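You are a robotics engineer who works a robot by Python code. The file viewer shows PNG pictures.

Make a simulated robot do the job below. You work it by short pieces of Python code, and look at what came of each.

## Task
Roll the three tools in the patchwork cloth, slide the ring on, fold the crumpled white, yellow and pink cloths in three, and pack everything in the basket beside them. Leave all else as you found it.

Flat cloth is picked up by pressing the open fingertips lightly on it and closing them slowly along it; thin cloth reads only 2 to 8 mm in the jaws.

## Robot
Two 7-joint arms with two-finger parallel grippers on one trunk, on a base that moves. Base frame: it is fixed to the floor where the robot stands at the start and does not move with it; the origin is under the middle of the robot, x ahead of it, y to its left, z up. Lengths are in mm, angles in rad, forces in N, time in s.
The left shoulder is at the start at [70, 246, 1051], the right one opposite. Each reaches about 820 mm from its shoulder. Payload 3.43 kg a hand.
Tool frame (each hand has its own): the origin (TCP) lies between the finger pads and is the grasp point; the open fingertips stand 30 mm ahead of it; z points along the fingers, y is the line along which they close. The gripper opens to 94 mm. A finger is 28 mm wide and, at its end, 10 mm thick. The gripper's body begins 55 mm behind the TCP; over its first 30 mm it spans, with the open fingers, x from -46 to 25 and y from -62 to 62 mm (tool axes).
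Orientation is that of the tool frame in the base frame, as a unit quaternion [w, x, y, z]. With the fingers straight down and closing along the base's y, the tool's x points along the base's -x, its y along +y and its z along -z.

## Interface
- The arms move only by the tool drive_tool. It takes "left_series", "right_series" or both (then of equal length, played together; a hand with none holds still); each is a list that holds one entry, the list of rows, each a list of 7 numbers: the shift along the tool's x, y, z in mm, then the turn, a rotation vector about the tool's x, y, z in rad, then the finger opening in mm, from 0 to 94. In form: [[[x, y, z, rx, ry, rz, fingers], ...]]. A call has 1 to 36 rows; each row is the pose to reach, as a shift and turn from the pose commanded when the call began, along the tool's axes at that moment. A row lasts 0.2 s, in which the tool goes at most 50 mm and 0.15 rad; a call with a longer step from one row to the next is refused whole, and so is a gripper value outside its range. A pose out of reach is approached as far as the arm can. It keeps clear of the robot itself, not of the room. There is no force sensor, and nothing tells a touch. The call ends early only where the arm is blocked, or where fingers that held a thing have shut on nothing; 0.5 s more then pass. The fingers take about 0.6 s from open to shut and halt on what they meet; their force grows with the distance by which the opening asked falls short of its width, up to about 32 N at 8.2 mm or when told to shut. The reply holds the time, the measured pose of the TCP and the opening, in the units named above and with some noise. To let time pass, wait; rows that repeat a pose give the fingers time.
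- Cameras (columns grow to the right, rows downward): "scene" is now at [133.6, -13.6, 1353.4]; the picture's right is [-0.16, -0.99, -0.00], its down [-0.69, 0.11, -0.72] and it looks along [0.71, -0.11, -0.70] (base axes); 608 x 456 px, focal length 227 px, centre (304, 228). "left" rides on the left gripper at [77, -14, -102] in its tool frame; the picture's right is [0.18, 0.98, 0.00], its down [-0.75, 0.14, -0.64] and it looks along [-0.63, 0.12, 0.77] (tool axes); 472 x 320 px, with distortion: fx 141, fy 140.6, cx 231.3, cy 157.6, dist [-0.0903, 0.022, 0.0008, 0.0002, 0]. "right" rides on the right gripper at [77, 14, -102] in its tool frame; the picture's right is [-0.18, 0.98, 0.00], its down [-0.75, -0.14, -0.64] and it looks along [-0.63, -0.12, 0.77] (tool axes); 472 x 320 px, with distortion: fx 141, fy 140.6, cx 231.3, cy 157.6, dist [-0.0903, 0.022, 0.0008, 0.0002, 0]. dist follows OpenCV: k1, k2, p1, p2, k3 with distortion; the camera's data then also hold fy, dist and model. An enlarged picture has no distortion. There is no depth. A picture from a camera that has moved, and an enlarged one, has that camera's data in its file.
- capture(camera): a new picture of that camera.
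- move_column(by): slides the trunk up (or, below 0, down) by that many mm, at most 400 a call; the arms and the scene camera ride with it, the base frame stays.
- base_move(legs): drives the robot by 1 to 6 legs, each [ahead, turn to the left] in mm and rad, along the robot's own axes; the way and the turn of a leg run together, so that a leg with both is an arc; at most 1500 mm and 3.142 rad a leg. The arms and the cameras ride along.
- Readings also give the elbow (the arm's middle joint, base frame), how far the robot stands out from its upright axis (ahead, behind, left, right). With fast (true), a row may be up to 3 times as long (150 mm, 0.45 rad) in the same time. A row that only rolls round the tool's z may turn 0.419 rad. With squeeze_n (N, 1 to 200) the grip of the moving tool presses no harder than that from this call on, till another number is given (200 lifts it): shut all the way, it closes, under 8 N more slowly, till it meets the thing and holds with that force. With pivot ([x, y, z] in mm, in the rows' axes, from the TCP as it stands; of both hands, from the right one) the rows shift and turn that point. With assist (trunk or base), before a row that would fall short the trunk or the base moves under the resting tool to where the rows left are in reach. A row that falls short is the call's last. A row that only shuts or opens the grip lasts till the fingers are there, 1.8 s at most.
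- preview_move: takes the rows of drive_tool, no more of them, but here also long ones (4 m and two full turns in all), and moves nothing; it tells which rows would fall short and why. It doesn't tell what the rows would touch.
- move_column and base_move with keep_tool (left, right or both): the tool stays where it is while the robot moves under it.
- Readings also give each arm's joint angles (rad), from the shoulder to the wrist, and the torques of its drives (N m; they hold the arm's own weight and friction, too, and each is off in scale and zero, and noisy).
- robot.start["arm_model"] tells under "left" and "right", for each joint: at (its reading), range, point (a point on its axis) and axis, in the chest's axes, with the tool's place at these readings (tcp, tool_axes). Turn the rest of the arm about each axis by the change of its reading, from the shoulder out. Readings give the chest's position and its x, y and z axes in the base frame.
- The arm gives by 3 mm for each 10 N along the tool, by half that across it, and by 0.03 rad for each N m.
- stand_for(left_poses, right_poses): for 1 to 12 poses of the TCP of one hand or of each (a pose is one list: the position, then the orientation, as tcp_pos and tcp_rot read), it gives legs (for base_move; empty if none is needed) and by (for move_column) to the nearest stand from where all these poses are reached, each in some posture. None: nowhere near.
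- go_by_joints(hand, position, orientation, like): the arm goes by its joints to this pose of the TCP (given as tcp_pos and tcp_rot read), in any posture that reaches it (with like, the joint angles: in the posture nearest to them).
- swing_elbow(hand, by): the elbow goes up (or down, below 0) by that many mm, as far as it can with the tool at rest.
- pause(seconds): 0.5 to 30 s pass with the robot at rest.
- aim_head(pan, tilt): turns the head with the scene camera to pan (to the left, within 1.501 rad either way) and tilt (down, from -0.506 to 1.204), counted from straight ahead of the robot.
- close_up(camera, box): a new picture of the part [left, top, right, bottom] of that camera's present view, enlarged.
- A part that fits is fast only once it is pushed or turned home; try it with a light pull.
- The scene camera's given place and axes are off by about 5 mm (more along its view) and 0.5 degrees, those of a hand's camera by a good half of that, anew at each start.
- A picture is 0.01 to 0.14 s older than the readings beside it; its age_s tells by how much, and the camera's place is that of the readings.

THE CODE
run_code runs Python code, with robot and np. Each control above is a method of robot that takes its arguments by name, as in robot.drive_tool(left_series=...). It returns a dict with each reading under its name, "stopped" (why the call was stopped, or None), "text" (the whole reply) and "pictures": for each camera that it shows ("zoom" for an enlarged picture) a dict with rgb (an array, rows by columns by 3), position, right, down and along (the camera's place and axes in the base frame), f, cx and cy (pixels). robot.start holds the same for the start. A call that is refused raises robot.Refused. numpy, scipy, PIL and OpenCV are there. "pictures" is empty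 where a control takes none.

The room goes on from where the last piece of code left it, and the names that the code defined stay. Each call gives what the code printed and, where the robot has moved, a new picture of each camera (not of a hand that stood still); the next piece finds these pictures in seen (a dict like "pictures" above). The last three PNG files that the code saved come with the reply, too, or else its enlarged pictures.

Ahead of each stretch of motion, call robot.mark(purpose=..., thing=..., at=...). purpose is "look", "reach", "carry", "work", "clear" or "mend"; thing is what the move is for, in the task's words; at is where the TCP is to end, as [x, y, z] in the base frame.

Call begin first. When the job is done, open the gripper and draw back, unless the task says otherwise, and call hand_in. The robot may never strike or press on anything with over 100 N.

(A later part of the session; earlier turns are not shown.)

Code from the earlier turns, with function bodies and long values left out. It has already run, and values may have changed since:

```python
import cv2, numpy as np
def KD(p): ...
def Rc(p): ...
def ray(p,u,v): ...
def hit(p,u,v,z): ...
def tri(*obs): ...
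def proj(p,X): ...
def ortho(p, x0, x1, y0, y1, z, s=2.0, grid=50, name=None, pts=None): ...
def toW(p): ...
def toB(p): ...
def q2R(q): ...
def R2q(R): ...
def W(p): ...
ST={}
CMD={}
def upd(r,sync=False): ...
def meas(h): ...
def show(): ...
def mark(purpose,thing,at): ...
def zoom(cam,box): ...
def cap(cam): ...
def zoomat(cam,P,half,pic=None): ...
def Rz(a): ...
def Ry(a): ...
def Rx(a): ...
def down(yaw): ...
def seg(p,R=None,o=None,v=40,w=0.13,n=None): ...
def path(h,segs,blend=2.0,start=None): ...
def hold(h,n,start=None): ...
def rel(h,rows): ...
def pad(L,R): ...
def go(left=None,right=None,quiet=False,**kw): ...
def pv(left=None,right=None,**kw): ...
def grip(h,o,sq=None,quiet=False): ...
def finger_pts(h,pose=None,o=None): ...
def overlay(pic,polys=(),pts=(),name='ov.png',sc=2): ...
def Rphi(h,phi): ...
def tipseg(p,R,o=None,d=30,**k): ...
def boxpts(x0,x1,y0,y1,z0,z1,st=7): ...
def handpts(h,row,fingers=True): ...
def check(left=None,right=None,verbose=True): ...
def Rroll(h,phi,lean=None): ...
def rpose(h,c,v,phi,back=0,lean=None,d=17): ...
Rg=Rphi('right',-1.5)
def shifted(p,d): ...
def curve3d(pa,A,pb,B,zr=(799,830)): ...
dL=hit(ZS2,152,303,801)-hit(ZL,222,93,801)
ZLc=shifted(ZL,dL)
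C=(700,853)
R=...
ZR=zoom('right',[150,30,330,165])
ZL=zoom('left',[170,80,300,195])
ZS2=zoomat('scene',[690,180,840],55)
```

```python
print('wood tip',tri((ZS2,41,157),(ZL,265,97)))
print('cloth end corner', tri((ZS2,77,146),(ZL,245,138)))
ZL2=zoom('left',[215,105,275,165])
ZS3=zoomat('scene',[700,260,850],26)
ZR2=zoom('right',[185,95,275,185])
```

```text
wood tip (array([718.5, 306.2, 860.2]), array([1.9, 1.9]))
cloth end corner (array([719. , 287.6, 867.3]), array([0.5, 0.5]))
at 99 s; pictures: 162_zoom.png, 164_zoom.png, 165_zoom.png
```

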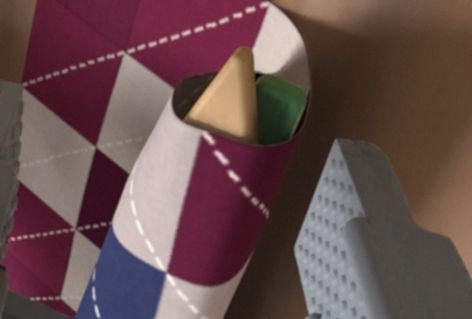

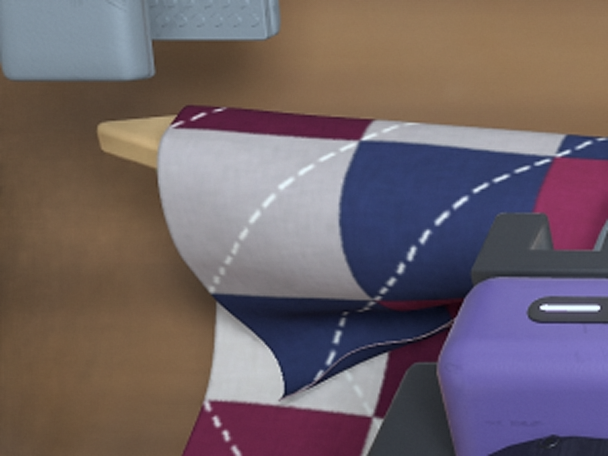

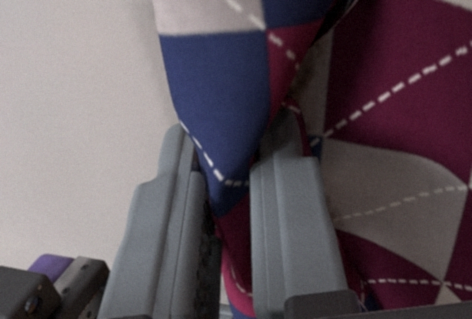

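```python
print(hit(ZS2,41,157,860),hit(ZS3,98,133,860))
print(hit(ZS2,77,146,867),hit(ZS3,185,106,867))
print(hit(ZL,265,97,860),hit(ZL2,245,47,860))
```

```text
[717.6 307.9 860. ] [720.2 308.7 860. ]
[718.8 288.2 867. ] [722.6 286.7 867. ]
[719.5 304.6 860. ] [720.7 304.8 860. ]
at 99 s; pictures: none, as the robot has not moved
```

```python
print(tri((ZS3,358,142),(ZL2,166,272)), tri((ZS3,175,127),(ZL2,203,131)))
C1=(706,853)
L=path('left',[seg(*rpose('left',C1,226,-45,back=45,d=12),58,v=20,w=0.09),seg(*rpose('left',C1,222,-45,d=12),v=12)],blend=1.5)
check(L,None); pv(left=L)
mark('reach','bundle of tools in the patchwork cloth',L[-1][0])
go(left=L)
ZL=zoom('left',[170,50,310,175])
ZS2=zoomat('scene',[700,200,850],50)
```

```text
(array([716.3, 244.4, 864.8]), array([2.6, 2.6])) (array([718.3, 286.8, 866. ]), array([1.6, 1.6]))
rows 9 min gap 27 @8 lowest L 813 R 818
every row is in reach
NOTE ["left joints allow a turn about the tool's z of: [3.316, -3.84]"]
t 104.6 stopped None base [212.7  24.4] 0.3 chest z 1051.4
left [714.8 222.4 861.6] err [0.3 0.4 0.1] aerr 0.007 open 58.6 q [1.87, 0.28, 0.73, 1.01, 0.35, -2.39, -0.26] elb [ 555.  335. 1114.]
right [686.7 163.5 857.9] err [-0.1  0.5  0.1] aerr 0.005 open 16.3 q [1.9, -0.32, 1.01, 1.67, -1.84, -1.83, 1.27] elb [ 538. -105. 1123.]
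at 106 s; pictures: scene, left, 168_zoom.png, 170_zoom.png
```

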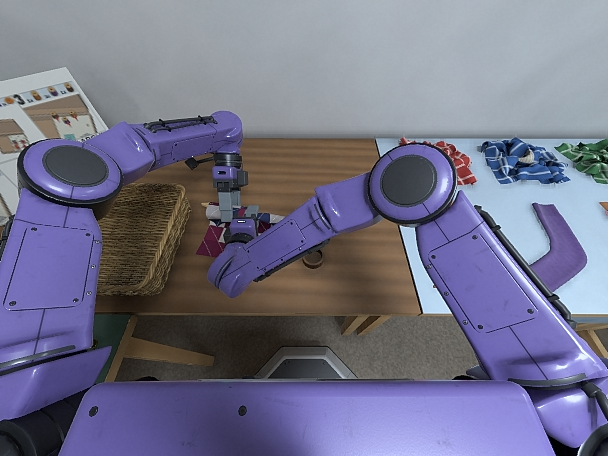

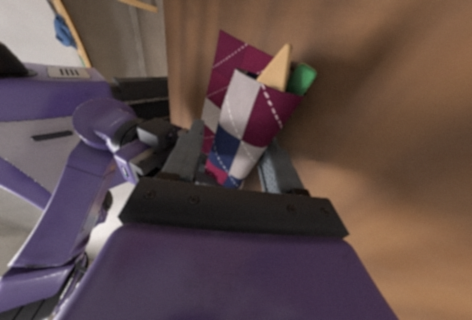

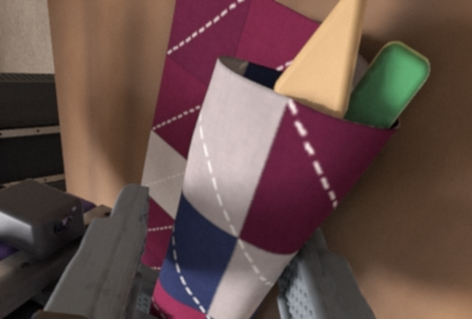

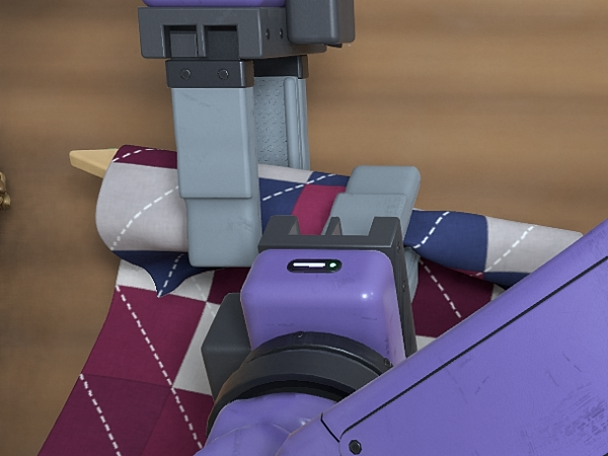

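```python
mark('work','bundle of tools in the patchwork cloth',CMD['left'][0])
C1=(709,854)
go(left=path('left',[seg(*rpose('left',C1,222,-45,d=12),40,n=2)],blend=1),squeeze_n=8,quiet=True)
grip('left',0)
grip('right',42)
ZL=zoom('left',[170,40,330,175])
ZS2=zoomat('scene',[700,200,850],50)
ZR=zoom('right',[150,30,330,165])
```

```text
NOTE ["left joints allow a turn about the tool's z of: [3.316, -3.84]"]
NOTE ["left joints allow a turn about the tool's z of: [3.316, -3.84]"]
t 109.2 stopped None base [212.7  24.4] 0.3 chest z 1051.4
left [717.6 222.4 863. ] err [0.1 0.4 0.5] aerr 0.007 open 29.4 q [1.87, 0.27, 0.73, 0.98, 0.37, -2.41, -0.25] elb [ 556.  332. 1113.]
right [687.1 162.6 857.6] err [ 0.3 -0.4 -0.2] aerr 0.004 open 16.2 q [1.9, -0.31, 1.0, 1.67, -1.84, -1.83, 1.27] elb [ 538. -105. 1123.]
NOTE ["right joints allow a turn about the tool's z of: [2.443, -0.873]", 'stopped in row 1 (left hand): the held thing left the tool; the commanded pose is now the measured one']
t 110.6 stopped stopped in row 1 (left hand): the held thing left the tool; the commanded pose is now the measured one base [212.7  24.4] 0.3 chest z 1051.4
left [717.1 222.3 862.4] err [-0.4  0.3 -0.1] aerr 0.007 open 13.7 q [1.87, 0.27, 0.73, 0.99, 0.37, -2.41, -0.25] elb [ 556.  332. 1113.]
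right [686.7 162.8 857.8] err [0. 0. 0.] aerr 0.000 open 42.1 q [1.9, -0.31, 1.0, 1.67, -1.84, -1.83, 1.27] elb [ 538. -105. 1123.]
Traceback (most recent call last):
  File "code47", line 6, in <module>
    grip('right',42)
    ~~~~^^^^^^^^^^^^
RuntimeError: stopped: stopped in row 1 (left hand): the held thing left the tool; the commanded pose is now the measured one
at 111 s; pictures: scene, right, left
```

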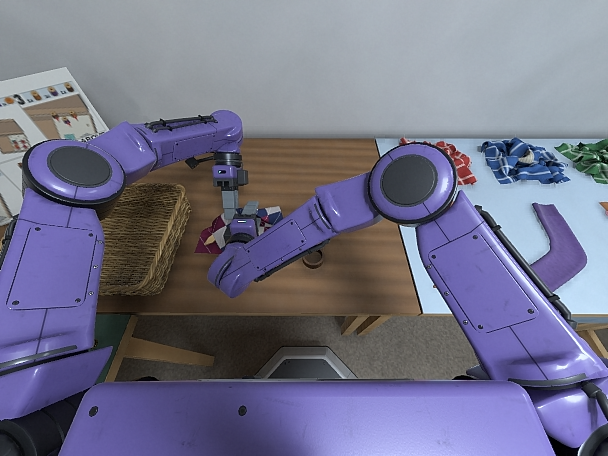

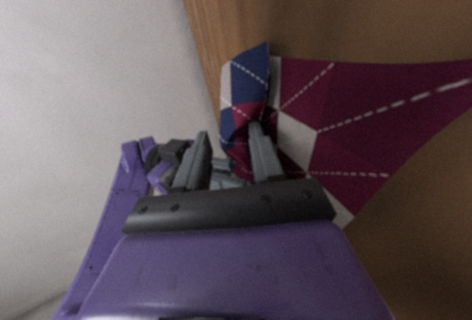

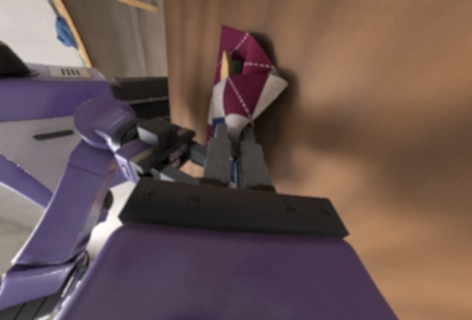

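```python
ZL=zoom('left',[170,20,310,160])
ZS2=zoomat('scene',[690,200,830],55)
ZR=zoom('right',[170,30,330,185])
r=robot.capture(camera='left'); print(r['text'])
```

```text
taken
at 111 s; pictures: 176_zoom.png, 178_zoom.png, 179_zoom.png
```

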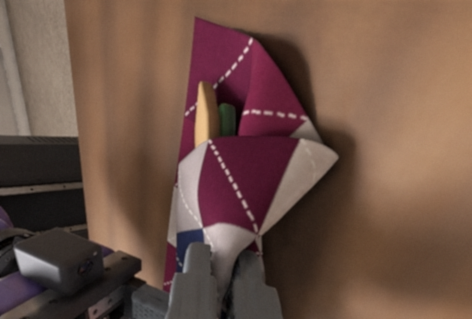

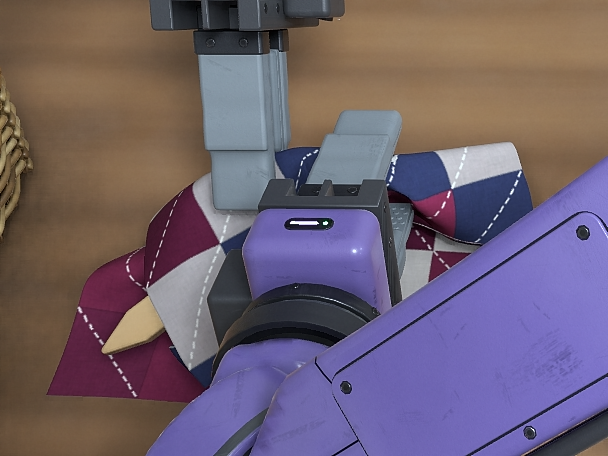

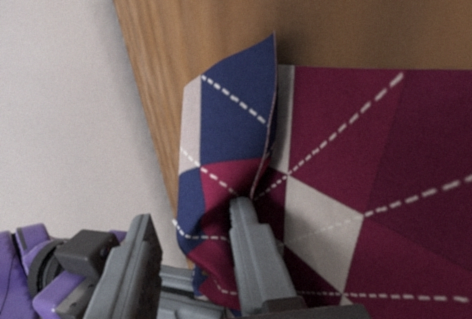

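```python
CMD['left'][2]=0
p,Rr,o=CMD['right']
R=path('right',[seg(p-Rr[:,2]*45+[0,0,4],v=14),seg([655,90,915],Rphi('right',35),50,v=25,w=0.12),seg([700,20,925],Rphi('right',0),50,v=25,w=0.12)],blend=1.5)
check(None,R)
mark('mend','bundle of tools in the patchwork cloth',R[-1][0])
go(right=R)
ZL=zoom('left',[170,20,310,160])
ZS2=zoomat('scene',[690,200,830],55)
ZR=zoom('right',[150,90,350,200])
```

```text
rows 15 min gap 28 @0 lowest L 834 R 820
NOTE ["right joints allow a turn about the tool's z of: [3.665, -3.84]"]
t 114.7 stopped None base [212.7  24.4] 0.3 chest z 1051.3
left [717.4 222.5 862.3] err [-0.1  0.5 -0.2] aerr 0.008 open 6.8 q [1.86, 0.27, 0.72, 0.98, 0.38, -2.41, -0.25] elb [ 556.  332. 1112.]
right [699.5  20.1 925.2] err [-0.5  0.1  0.2] aerr 0.003 open 49.2 q [1.74, 0.33, 1.54, 1.56, -0.77, -1.96, 0.3] elb [ 560. -285. 1100.]
at 115 s; pictures: scene, right, left, 182_zoom.png, 184_zoom.png, 185_zoom.png
```

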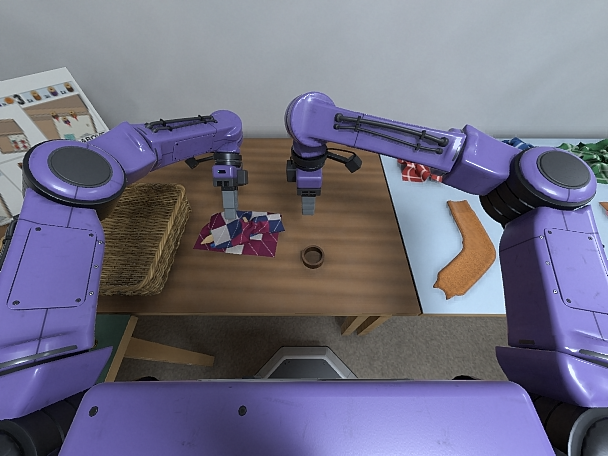

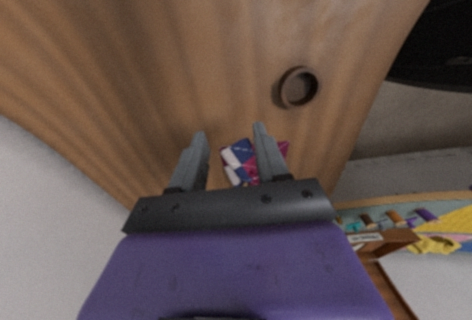

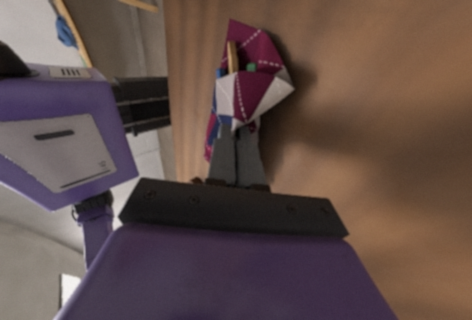

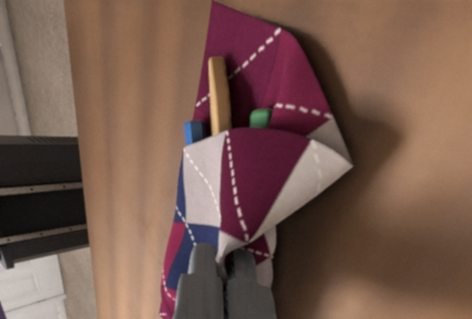

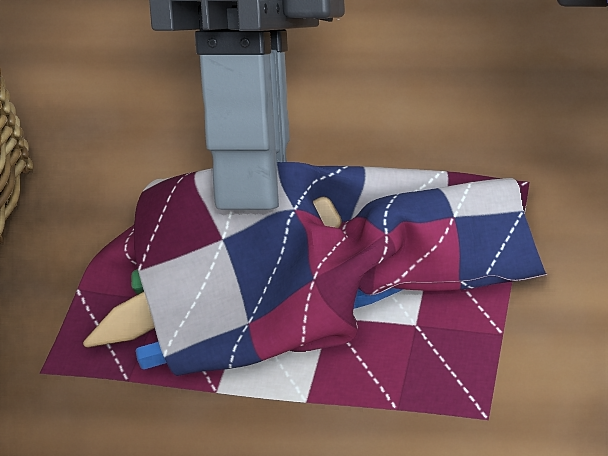

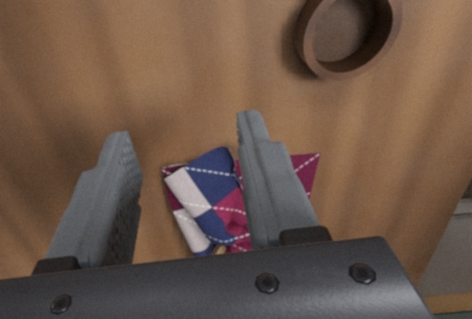

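```python
ZS3=zoom('scene',[222,200,272,238])
ZR=zoom('right',[210,125,300,186])
```

```text
at 115 s; pictures: 187_zoom.png, 188_zoom.png
```

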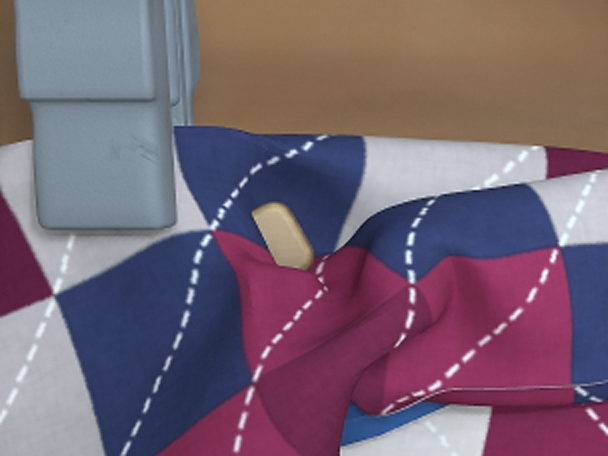

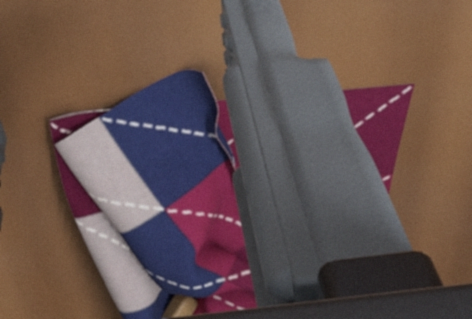

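```python
print('near corners',hit(ZS2,41,373,801),hit(ZS2,487,419,801),'wood tip',hit(ZS2,84,345,805), 'wood end',tri((ZS3,282,232),(ZR,183,305)))
L=path('left',[tipseg([722,200,858],Rphi('left',-38),v=14),tipseg([750,200,858],Rphi('left',-28),v=14),tipseg([778,215,835],Rphi('left',-15),v=14)],blend=1.5)
check(L,None)
mark('mend','patchwork cloth',L[-1][0])
go(left=L)
ZL=zoom('left',[130,10,330,170])
ZS2=zoomat('scene',[700,190,820],60)
```

```text
near corners [622.5 325.2 801. ] [599.2 105.8 801. ] wood tip [636.1 306.2 805. ] wood end (array([701.2, 191.3, 826. ]), array([1.7, 1.7]))
rows 9 min gap 99 @3 lowest L 832 R 895
NOTE ["left joints allow a turn about the tool's z of: [3.316, -4.189]"]
t 117.0 stopped None base [212.7  24.4] 0.3 chest z 1051.3
left [785.6 214.4 864.4] err [-0.2 -0.6  0.4] aerr 0.007 open 6.6 q [1.98, 0.34, 0.79, 1.13, -0.25, -1.75, -0.56] elb [ 542.  350. 1144.]
right [699.7  20.3 925.3] err [-0.3  0.3  0.3] aerr 0.003 open 49.2 q [1.74, 0.33, 1.54, 1.56, -0.77, -1.96, 0.3] elb [ 560. -285. 1100.]
at 118 s; pictures: scene, left, 190_zoom.png, 192_zoom.png
```

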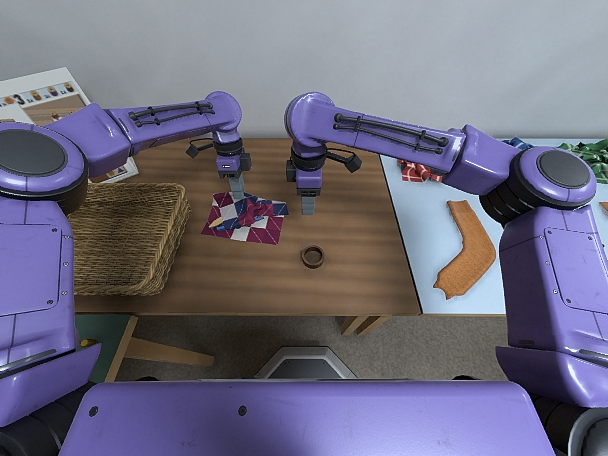

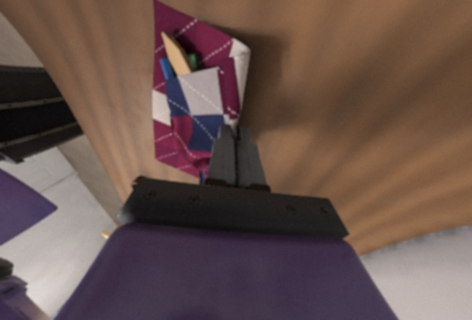

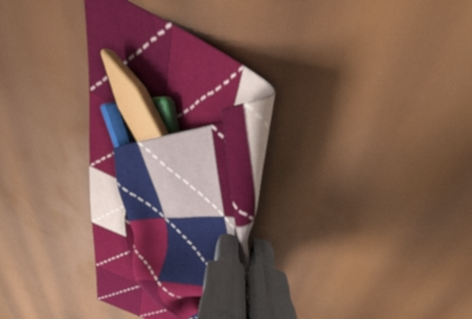

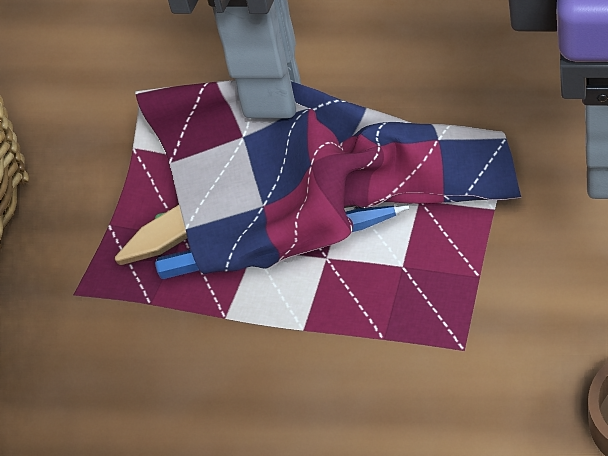

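```python
print('flap corners',hit(ZS2,520,197,806),hit(ZS2,195,272,815),'near',hit(ZS2,75,294,801),hit(ZS2,463,350,801))
L=path('left',[tipseg([784,217,812],Rphi('left',-12),v=12),seg(None,o=30,n=2),seg(None,n=1),tipseg([790,225,850],Rphi('left',-8),v=18),tipseg([800,280,905],Rphi('left',0),34,v=25)],blend=1.5)
R=hold('right',4)+path('right',[seg([745,55,885],down(90),34,v=14)])
check(L,R)
mark('mend','patchwork cloth',R[-1][0])
go(left=L,right=R)
ZR=zoom('right',[160,60,340,190])
ZL=zoom('left',[110,70,290,190])
ZS2=zoomat('scene',[735,190,820],55)
```

```text
flap corners [734.4  74.1 806. ] [675.4 247.8 815. ] near [669.6 316.9 801. ] [635.7 100.5 801. ]
rows 12 min gap 93 @7 lowest L 807 R 855
NOTE ["left joints allow a turn about the tool's z of: [3.142, -4.363]", "right joints allow a turn about the tool's z of: [3.491, -3.665]"]
t 120.7 stopped None base [212.7  24.4] 0.3 chest z 1050.7
left [799.5 280.2 934.9] err [-0.5  0.2 -0.1] aerr 0.012 open 34.6 q [2.19, 0.58, 0.8, 1.34, -0.49, -1.61, -0.62] elb [ 496.  414. 1182.]
right [745.   55.1 885.1] err [0.  0.1 0.1] aerr 0.006 open 34.2 q [1.65, 0.15, 1.54, 1.26, -0.88, -1.92, 0.16] elb [ 571. -232. 1072.]
at 122 s; pictures: scene, right, left, 195_zoom.png, 196_zoom.png, 198_zoom.png
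```

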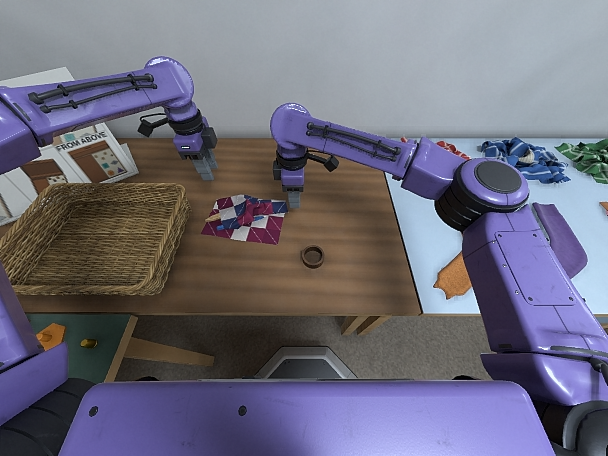

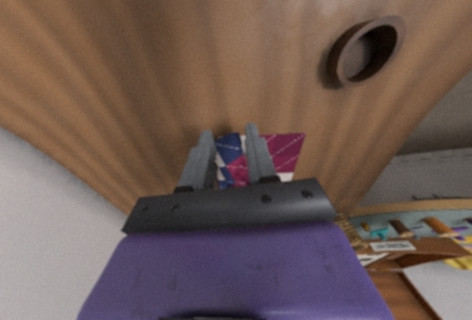

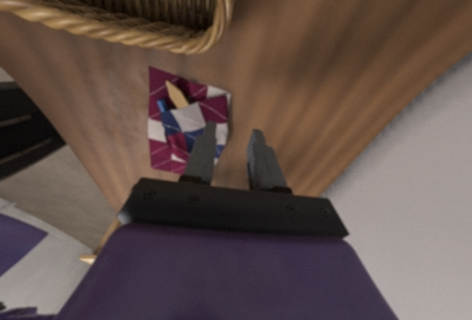

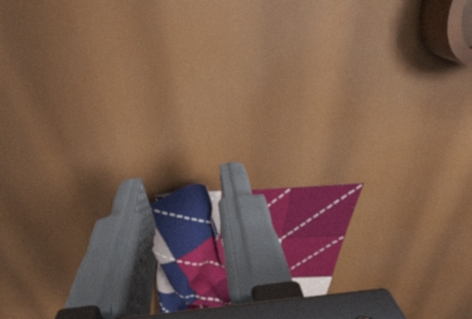

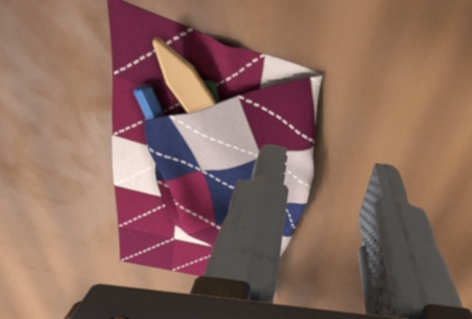

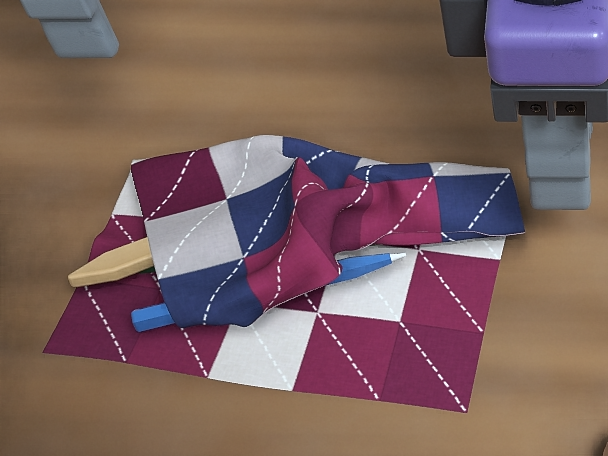

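```python
print(tri((ZS2,524,233),(ZR,207,186)),tri((ZS2,510,173),(ZR,155,199)))
mark('mend','patchwork cloth',[742,76,829])
go(right=path('right',[seg([742,76,850],o=32,v=18),seg([742,76,829.3],v=7)],blend=1.5),quiet=True)
go(right=path('right',[seg([743,76,829.3],o=0,n=5),seg(None,n=1)],blend=1),squeeze_n=20)
ZR=zoom('right',[170,80,300,180])
ZS2=zoomat('scene',[735,150,820],45)
```

```text
(array([737.8,  76.7, 814.7]), array([1.6, 1.6])) (array([773.5,  82.9, 816.8]), array([2.6, 2.6]))
NOTE ["right joints allow a turn about the tool's z of: [3.491, -3.316]"]
NOTE ["right joints allow a turn about the tool's z of: [3.491, -3.316]"]
t 132.1 stopped None base [212.7  24.4] 0.3 chest z 1051.0
left [799.3 280.3 934.8] err [-0.7  0.3 -0.2] aerr 0.012 open 34.6 q [2.19, 0.58, 0.8, 1.34, -0.49, -1.61, -0.62] elb [ 496.  414. 1182.]
right [742.9  76.4 830.7] err [-0.1  0.4  1.4] aerr 0.005 open 1.6 q [1.56, 0.08, 1.5, 1.19, -0.99, -1.81, 0.12] elb [ 571. -212. 1045.]
at 132 s; pictures: scene, right, 202_zoom.png, 204_zoom.png
```

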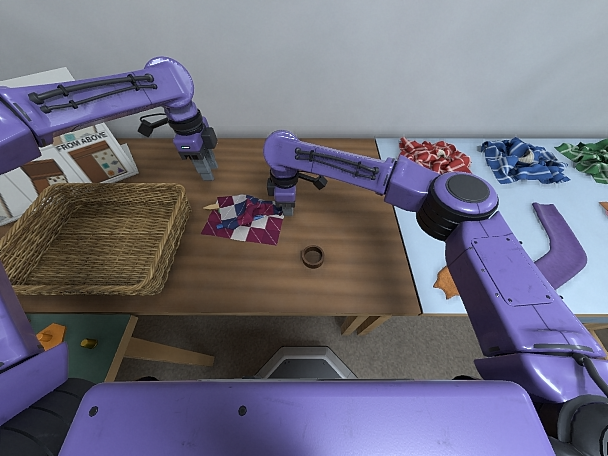

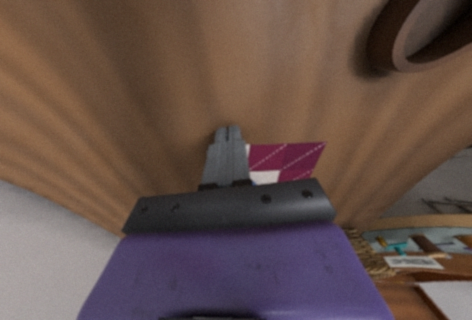

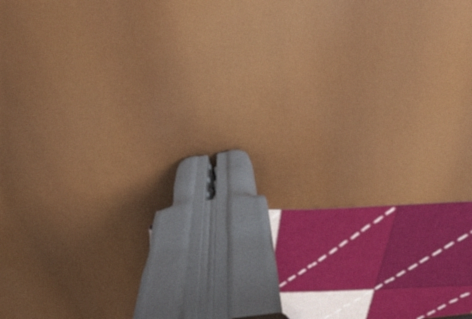

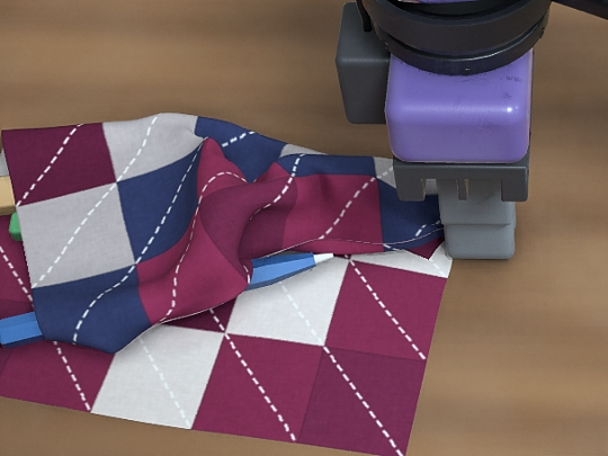

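```python
R=path('right',[tipseg([752,74,840],Rphi('right',3),v=16),tipseg([810,62,872],Rphi('right',12),v=22),tipseg([870,50,855],Rphi('right',22),v=22),tipseg([905,42,815],Rphi('right',28),v=16)],blend=1.5)
check(None,R)
mark('mend','patchwork cloth',R[-1][0])
go(right=R)
ZL=zoom('left',[110,60,320,200])
ZS2=zoomat('scene',[770,190,820],60)
```

```text
rows 13 min gap 103 @0 lowest L 905 R 805
NOTE ["right joints allow a turn about the tool's z of: [3.142, -2.793]"]
t 135.5 stopped None base [212.7  24.4] 0.3 chest z 1051.7
left [799.6 280.4 934.7] err [-0.4  0.4 -0.3] aerr 0.012 open 34.6 q [2.19, 0.58, 0.8, 1.34, -0.49, -1.6, -0.62] elb [ 496.  414. 1182.]
right [890.9  42.  841.4] err [-0.   0.  -0.1] aerr 0.003 open 1.6 q [1.55, 0.03, 1.46, 0.92, -1.53, -1.4, -0.17] elb [ 570. -199. 1042.]
at 135 s; pictures: scene, right, 207_zoom.png, 209_zoom.png
```

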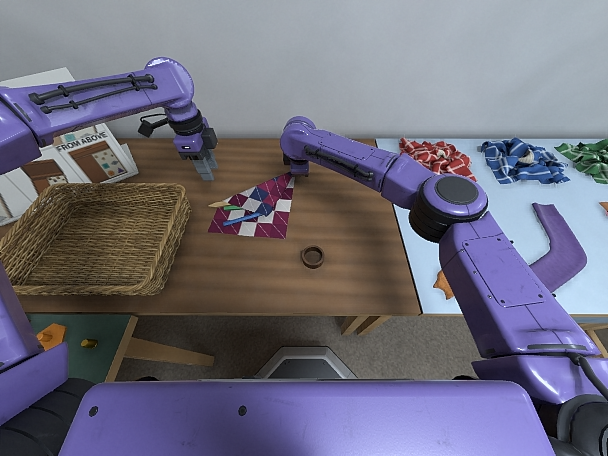

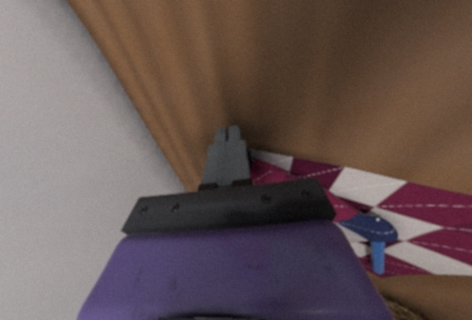

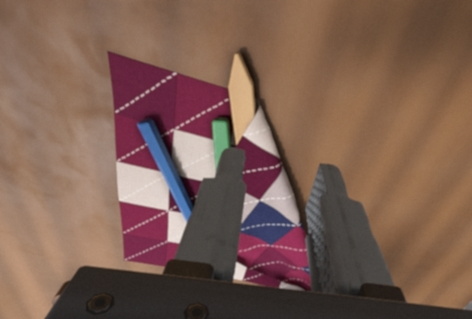

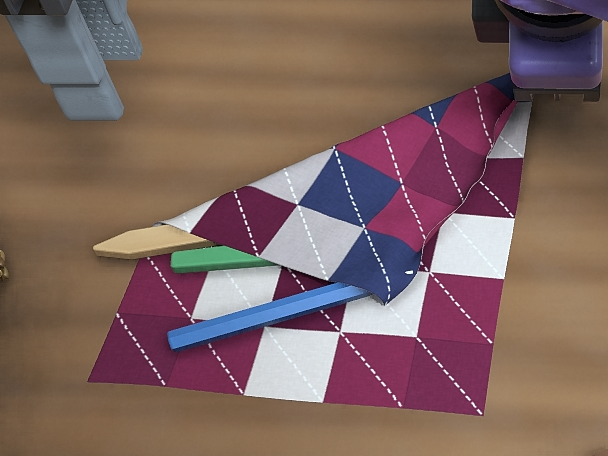

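```python
for n,a,z in [('corner',(386,305),815),('edge1',(420,272),815),('edge2',(422,243),815),('edge3',(462,203),815),('pen tip',(412,272),807),('pen end',(172,340),807),('green thin',(172,262),807),('wood tip',(95,248),806),('nl',(88,381),801),('nr',(483,415),801)]: print(n,hit(ZS2,*a,z))
L=path('left',[seg([748,135,880],down(-115),34,v=30)])
check(L,None)
mark('mend','patchwork cloth',L[-1][0])
go(left=L)
ZL=zoom('left',[170,60,310,190])
ZS3=zoomat('scene',[745,150,815],30)
```

```text
corner [719.1 137.2 815. ]
edge1 [742.9 120.  815. ]
edge2 [764.5 120.6 815. ]
edge3 [795.7  99.1 815. ]
pen tip [749.2 126.1 807. ]
pen end [699.8 256.7 807. ]
green thin [755.7 268.1 807. ]
wood tip [766.8 316.5 806. ]
nl [676.  300.3 801. ]
nr [655.5  80.  801. ]
rows 8 min gap 2 @7 lowest L 850 R 810
NOTE ["left joints allow a turn about the tool's z of: [1.745, -3.142]"]
t 137.6 stopped None base [212.7  24.4] 0.3 chest z 1050.5
left [747.  135.1 880.6] err [-1.   0.1  0.6] aerr 0.008 open 34.6 q [2.11, 0.4, 0.91, 1.55, -0.62, -1.42, -0.73] elb [ 523.  364. 1176.]
right [890.7  42.4 841.4] err [-0.2  0.4 -0.1] aerr 0.004 open 1.6 q [1.55, 0.03, 1.46, 0.93, -1.53, -1.4, -0.17] elb [ 570. -199. 1041.]
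at 138 s; pictures: scene, left, 212_zoom.png, 214_zoom.png
```

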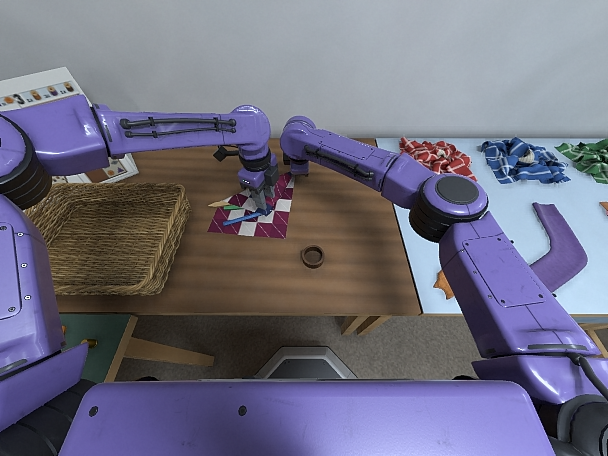

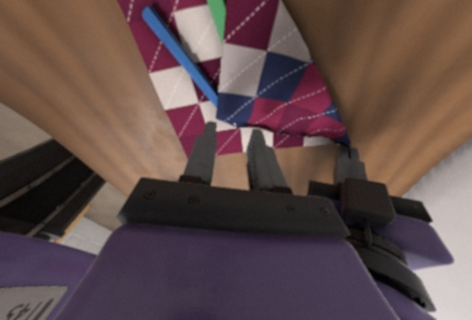

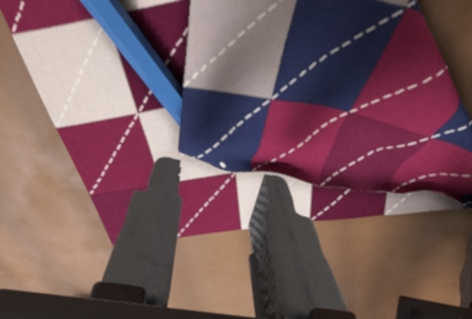

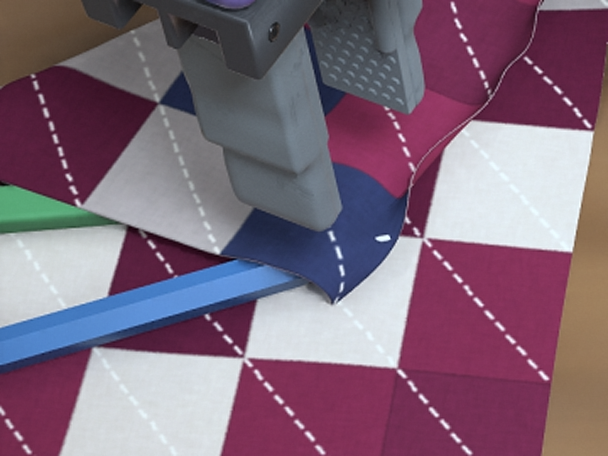

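```python
print('flat check',hit(ZS3,247,358,801),hit(ZL,138,113,801),hit(ZS3,424,238,801),hit(ZL,235,176,801))
print('corner',tri((ZS3,334,303),(ZL,178,151)))
print('pen tip',tri((ZS3,384,238),(ZL,224,165)))
print('blue/pink at edge',tri((ZS3,409,195),(ZL,252,171)))
print('pink/dark at edge',tri((ZS3,490,97),(ZL,316,185)))
print('grid',tri((ZS3,160,102),(ZL,285,50)), tri((ZS3,220,252),(ZL,184,88)))
curve3d(ZS3,[(405,225),(411,180),(425,155),(450,135),(470,120),(510,65)],ZL,[(178,151),(200,161),(225,170),(252,172),(280,174),(300,181),(316,186),(350,190),(390,190),(430,191)])
```

```text
flat check [710.1 163.6 801. ] [711.5 163.1 801. ] [753.9 116.6 801. ] [754.6 112.  801. ]
corner (array([726.4, 139.3, 806. ]), array([0.6, 0.6]))
pen tip (array([749.5, 126. , 808.1]), array([1.6, 1.6]))
blue/pink at edge (array([764.4, 119.5, 810.2]), array([1.9, 1.9]))
pink/dark at edge (array([801.1,  99.2, 810.4]), array([0.2, 0.2]))
grid (array([783.5, 186.3, 833.6]), array([7.4, 7.4])) (array([740.8, 172.4, 811.4]), array([1.1, 1.1]))
(405, 225) [752.4 121.2 809. ] 0.2
(411, 180) [764.8 119.8 814.5] 0.4
(425, 155) [774.4 116.5 814.5] 0.2
(450, 135) [784.8 110.1 811.5] 0.3
(470, 120) [791.6 104.7 810.5] 0.3
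(510, 65) [813.4  93.9 811. ] 0.2
at 138 s; pictures: none, as the robot has not moved
```

```python
def safe(L=None,R=None,gap=12,zmin=798):
    o=check(L,R)
    assert o[-1,0]>=gap and o[:,0].min()>=min(gap,o[0,0]-1), 'hands too near'
    assert o[:,1:3].min()>=zmin,'too low'
R=path('right',[tipseg([906,40,809],Rphi('right',28),n=1),seg(None,o=20,n=1.5),tipseg([908,32,835],Rphi('right',26),v=16),seg([800,-80,900],down(90),34,v=35)],blend=1.5)
nrm=np.array([np.cos(np.radians(62)),np.sin(np.radians(62))])
c=np.array([794,104])+nrm*5
L=hold('left',5)+path('left',[seg([*c,870],down(-28),34,v=20,w=0.14),seg([*c,845],v=14),seg([*c,832],v=6)],blend=1.5)
safe(L,R)
mark('mend','patchwork cloth',L[-1][0])
go(left=L,right=R)
ZL=zoom('left',[170,70,310,175])
ZS3=zoomat('scene',[780,130,815],35)
```

```text
rows 22 min gap 0 @1 lowest L 802 R 802
Traceback (most recent call last):
  File "code57", line 10, in <module>
    safe(L,R)
    ~~~~^^^^^
  File "code57", line 4, in safe
    assert o[-1,0]>=gap and o[:,0].min()>=min(gap,o[0,0]-1), 'hands too near'
           ^^^^^^^^^^^^^^^^^^^^^^^^^^^^^^^^^^^^^^^^^^^^^^^^
AssertionError: hands too near
at 138 s; pictures: none, as the robot has not moved
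```

```python
R=path('right',[seg(CMD['right'][0]+[0,-6,-4],o=20,n=2),tipseg([905,15,835],Rphi('right',26),v=16),seg([800,-80,900],down(90),34,v=35)],blend=1.5)
L=path('left',[seg([755,150,880],down(-85),v=20,w=0.12),seg([*c,872],down(-28),34,v=20,w=0.12),seg([*c,845],v=14),seg([*c,832],v=6)],blend=1.5)
print(check(L,R)[:,0])
safe(L,R)
mark('mend','patchwork cloth',L[-1][0])
go(left=L,right=R)
ZL=zoom('left',[170,70,310,175])
ZS3=zoomat('scene',[780,130,815],35)
```

```text
rows 19 min gap 4 @0 lowest L 802 R 805
[ 3.8  8.  11.6 24.1 34.8 47.1 63.3 80.2 95.  97.  91.8 86.5 80.4 76.1 77.5 80.2 82.1 83.3 83.8]
rows 19 min gap 4 @0 lowest L 802 R 805
NOTE ["left joints allow a turn about the tool's z of: [4.014, -2.793]", "right joints allow a turn about the tool's z of: [4.014, -3.316]"]
t 141.8 stopped None base [212.7  24.4] 0.3 chest z 1050.7
left [796.  107.8 832.5] err [-0.3 -0.6  0.5] aerr 0.008 open 34.6 q [2.08, 0.05, 0.6, 1.23, -0.3, -1.22, 0.47] elb [ 542.  272. 1171.]
right [799.6 -80.2 899.9] err [-0.4 -0.2 -0.1] aerr 0.004 open 32.9 q [1.67, 0.43, 1.53, 1.27, -0.85, -1.95, -0.09] elb [ 555. -312. 1077.]
at 142 s; pictures: scene, right, left, 217_zoom.png, 219_zoom.png
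```

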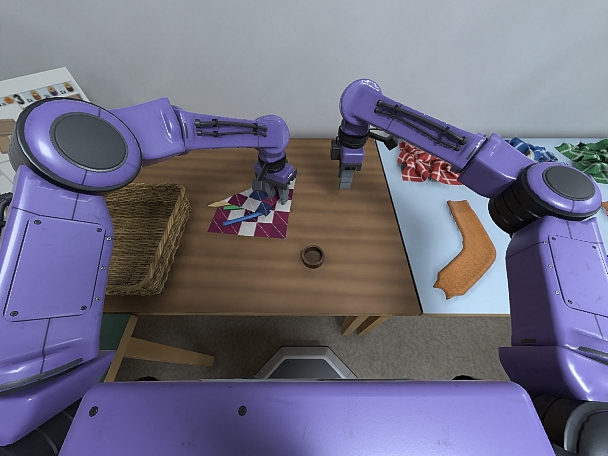

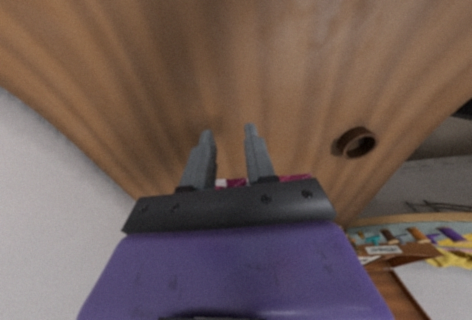

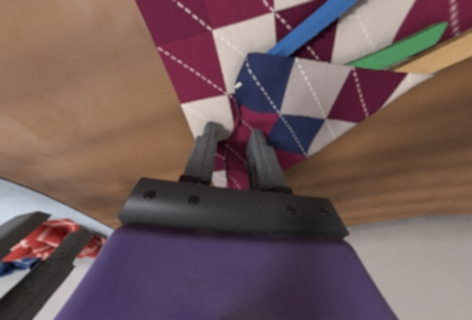

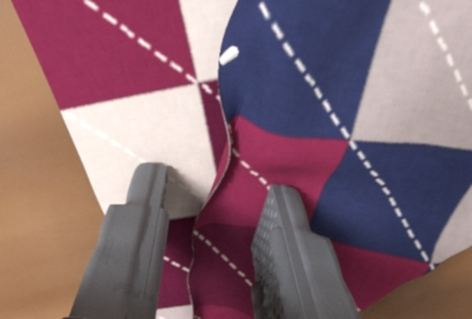

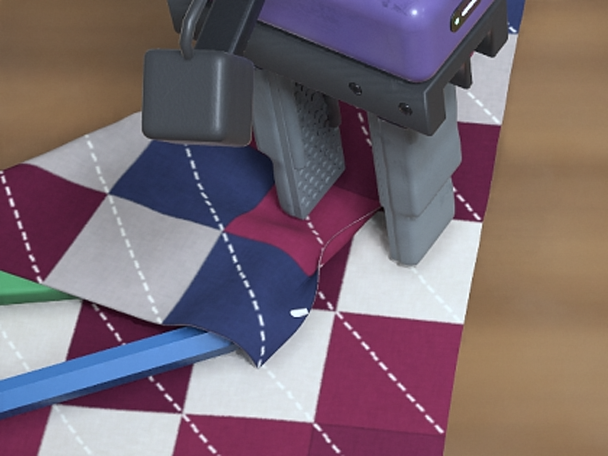

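```python
c2=c+nrm*12
mark('mend','patchwork cloth',[*c2,833])
go(left=path('left',[seg([*c2,833],o=0,n=5),seg(None,n=1)],blend=1),squeeze_n=20)
if ST['left_opening']>0.9:
    Rf=Ry(-28)@down(-95)
    L=path('left',[tipseg([806,103,830],down(-32),v=12),tipseg([840,130,885],Ry(-8)@down(-52),v=22),tipseg([905,185,870],Ry(-20)@down(-78),v=24),tipseg([946,200,818],Rf,v=20)],blend=1.5)
    safe(L,None)
    mark('mend','patchwork cloth',L[-1][0])
    go(left=L)
ZS2=zoomat('scene',[780,190,810],60)
```

```text
NOTE ["left joints allow a turn about the tool's z of: [3.84, -2.967]"]
t 143.7 stopped None base [212.7  24.4] 0.3 chest z 1051.3
left [801.4 118.8 833.2] err [-0.6 -0.2  0.2] aerr 0.009 open 1.6 q [2.06, 0.08, 0.61, 1.22, -0.32, -1.24, 0.47] elb [ 544.  281. 1167.]
right [799.6 -80.2 900. ] err [-0.4 -0.2  0. ] aerr 0.004 open 32.9 q [1.67, 0.43, 1.53, 1.27, -0.85, -1.95, -0.09] elb [ 555. -312. 1077.]
rows 15 min gap 75 @3 lowest L 806 R 870
NOTE ["left joints allow a turn about the tool's z of: [2.269, -4.538]"]
t 147.3 stopped None base [212.7  24.4] 0.3 chest z 1051.5
left [931.3 198.7 844.6] err [-0.6 -1.3  0.1] aerr 0.011 open 1.6 q [1.92, 0.26, 0.74, 1.05, -0.95, -0.87, -0.76] elb [ 554.  328. 1127.]
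right [799.6 -80.2 900. ] err [-0.4 -0.2  0. ] aerr 0.004 open 32.9 q [1.67, 0.43, 1.53, 1.27, -0.85, -1.95, -0.09] elb [ 555. -312. 1077.]
at 147 s; pictures: scene, left, 224_zoom.png
```

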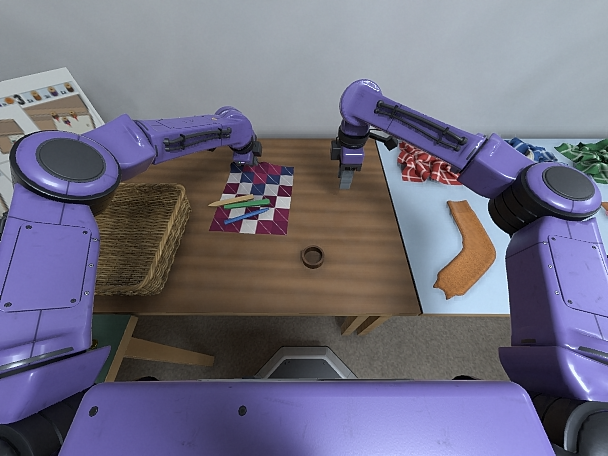

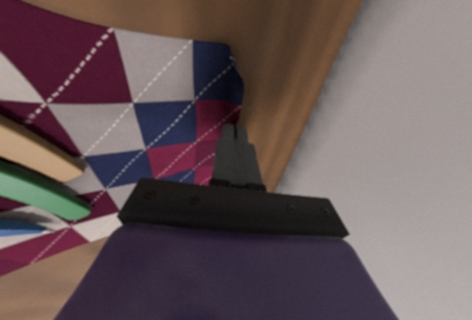

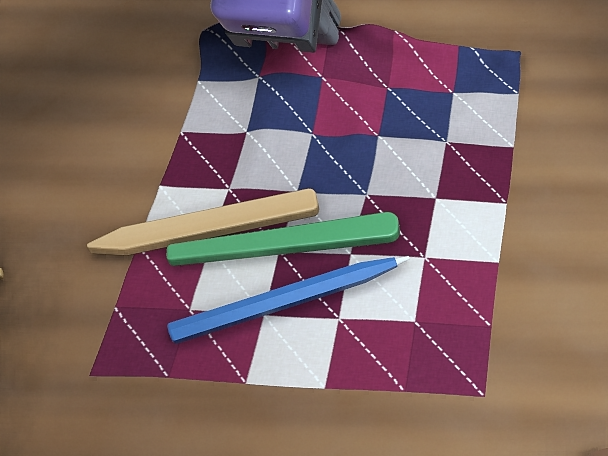

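```python
M={n:hit(ZS2,*a,z) for n,a,z in [('pen tip',(409,259),807),('pen end',(171,330),809),('green thin',(168,251),809),('green thick',(398,224),809),('wood tip',(87,245),807),('wood end',(317,198),807),('nl',(90,375),801),('nr',(485,396),801),('ml',(143,251),801),('mr',(502,262),801)]}
for k,v in M.items(): print(k,v)
d=M['wood tip']-M['wood end']; d/=np.linalg.norm(d); aw=np.degrees(np.arctan2(d[1],d[0])); gw=M['wood tip']-d*34; print(aw,gw)
L=path('left',[tipseg([948,200,811],Rf,n=1),seg(None,o=22,n=1.5),tipseg([950,200,838],Rf,v=16),seg([gw[0]+10,gw[1]-5,885],down(aw-180),30,v=32),seg([gw[0],gw[1],852],v=14)],blend=1.5)
safe(L,None)
mark('reach','wooden tool',L[-1][0])
go(left=L)
ZL=zoom('left',[170,70,310,185])
ZS2=zoomat('scene',[780,190,810],60)
```

```text
pen tip [758.9 125.7 807. ]
pen end [705.3 254.9 809. ]
green thin [762.4 268.2 809. ]
green thick [784.2 134.3 809. ]
wood tip [768.3 318.2 807. ]
wood end [806.4 186.2 807. ]
nl [680.  297.3 801. ]
nr [667.7  76.8 801. ]
ml [768.8 286.8 801. ]
mr [761.9  71.3 801. ]
106.08901847605031 [777.7 285.5 807. ]
rows 14 min gap 176 @4 lowest L 803 R 870
NOTE ["left joints allow a turn about the tool's z of: [2.967, -4.363]"]
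t 150.7 stopped None base [212.7  24.4] 0.3 chest z 1050.8
left [777.8 285.4 851.8] err [ 0.  -0.1 -0.2] aerr 0.010 open 29.4 q [2.18, 0.57, 0.62, 1.49, -0.58, -1.3, -0.42] elb [ 498.  416. 1176.]
right [799.6 -80.1 900. ] err [-0.4 -0.1  0. ] aerr 0.004 open 32.9 q [1.67, 0.43, 1.53, 1.27, -0.85, -1.95, -0.09] elb [ 555. -312. 1077.]
at 151 s; pictures: scene, left, 227_zoom.png, 229_zoom.png
```

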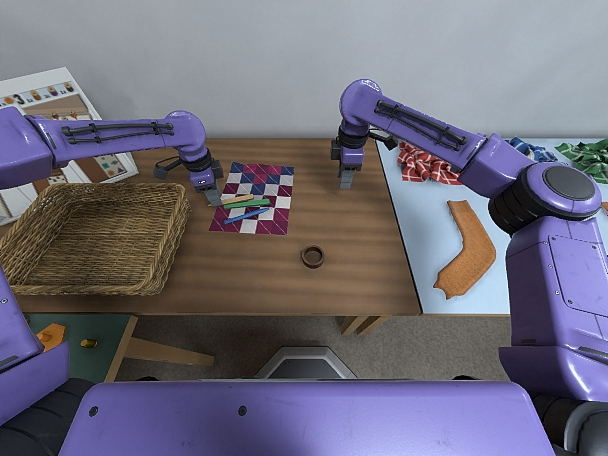

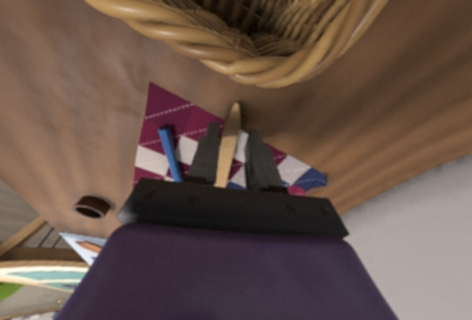

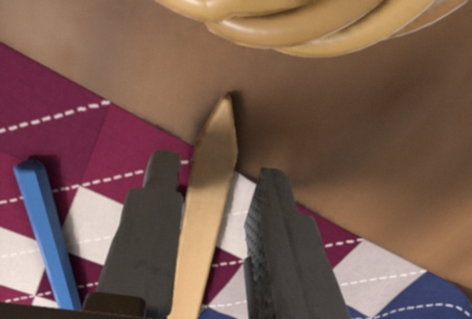

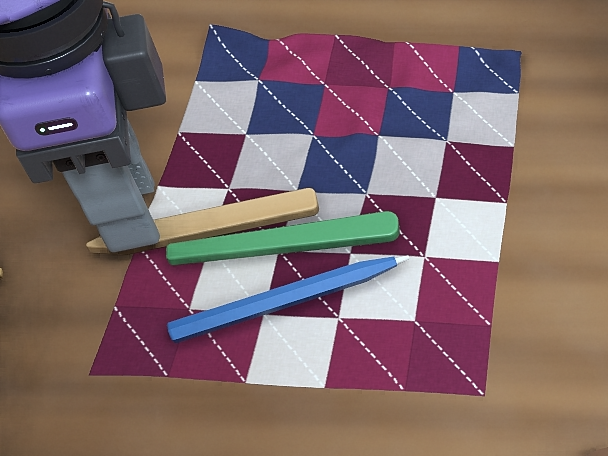

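```python
gw=M['wood tip']-d*30+[0.5,0,0]
mark('reach','wooden tool',[gw[0],gw[1],832])
go(left=path('left',[seg([gw[0],gw[1],840],v=10),seg([gw[0],gw[1],832],v=6)],blend=1.5),quiet=True)
grip('left',0,sq=15)
assert 14<ST['left_opening']<20
L=path('left',[seg([gw[0]+3,gw[1],870],v=18),seg([875,300,885],down(-93),v=28)])
R=hold('right',2)+path('right',[seg([752,190,885],down(87),84,v=38),seg([752,196,845],v=16),seg([752,196,832.3],v=6)],blend=1.5)
safe(L,R)
mark('reach','pencil and green tool',R[-1][0])
go(left=L,right=R)
ZR=zoom('right',[140,40,330,180])
ZS2=zoomat('scene',[780,190,810],60)
```

```text
NOTE ["left joints allow a turn about the tool's z of: [2.793, -4.363]"]
NOTE ["left joints allow a turn about the tool's z of: [2.793, -4.363]"]
t 153.1 stopped None base [212.7  24.4] 0.3 chest z 1050.8
left [777.1 289.3 831.6] err [ 0.  -0.1 -0.4] aerr 0.013 open 17.2 q [2.15, 0.57, 0.61, 1.49, -0.61, -1.25, -0.44] elb [ 502.  416. 1168.]
right [799.6 -80.1 900. ] err [-0.4 -0.1  0. ] aerr 0.004 open 32.9 q [1.67, 0.43, 1.53, 1.27, -0.85, -1.95, -0.09] elb [ 555. -312. 1077.]
rows 16 min gap 46 @15 lowest L 806 R 802
NOTE ['right hand out of reach, approached as far as the arm can: row 11 (row 11: joint 2 at its end (1 is at the shoulder); short by 16.0 mm and 0.0 rad)', "left joints allow a turn about the tool's z of: [2.269, -4.189]", "right joints allow a turn about the tool's z of: [2.967, -3.142]"]
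t 156.0 stopped None base [212.7  24.4] 0.3 chest z 1048.7
left [874.8 299.5 884.3] err [-0.2 -0.5 -0.7] aerr 0.009 open 17.2 q [1.91, 0.37, 0.81, 0.81, -0.39, -1.64, -0.9] elb [ 547.  357. 1122.]
right [753.4 177.8 882.8] err [  1.4 -18.2  50.5] aerr 0.006 open 83.8 q [1.65, -0.41, 1.5, 0.53, -0.83, -1.92, 0.04] elb [ 532.  -76. 1066.]
at 156 s; pictures: scene, right, left, 234_zoom.png, 236_zoom.png
```

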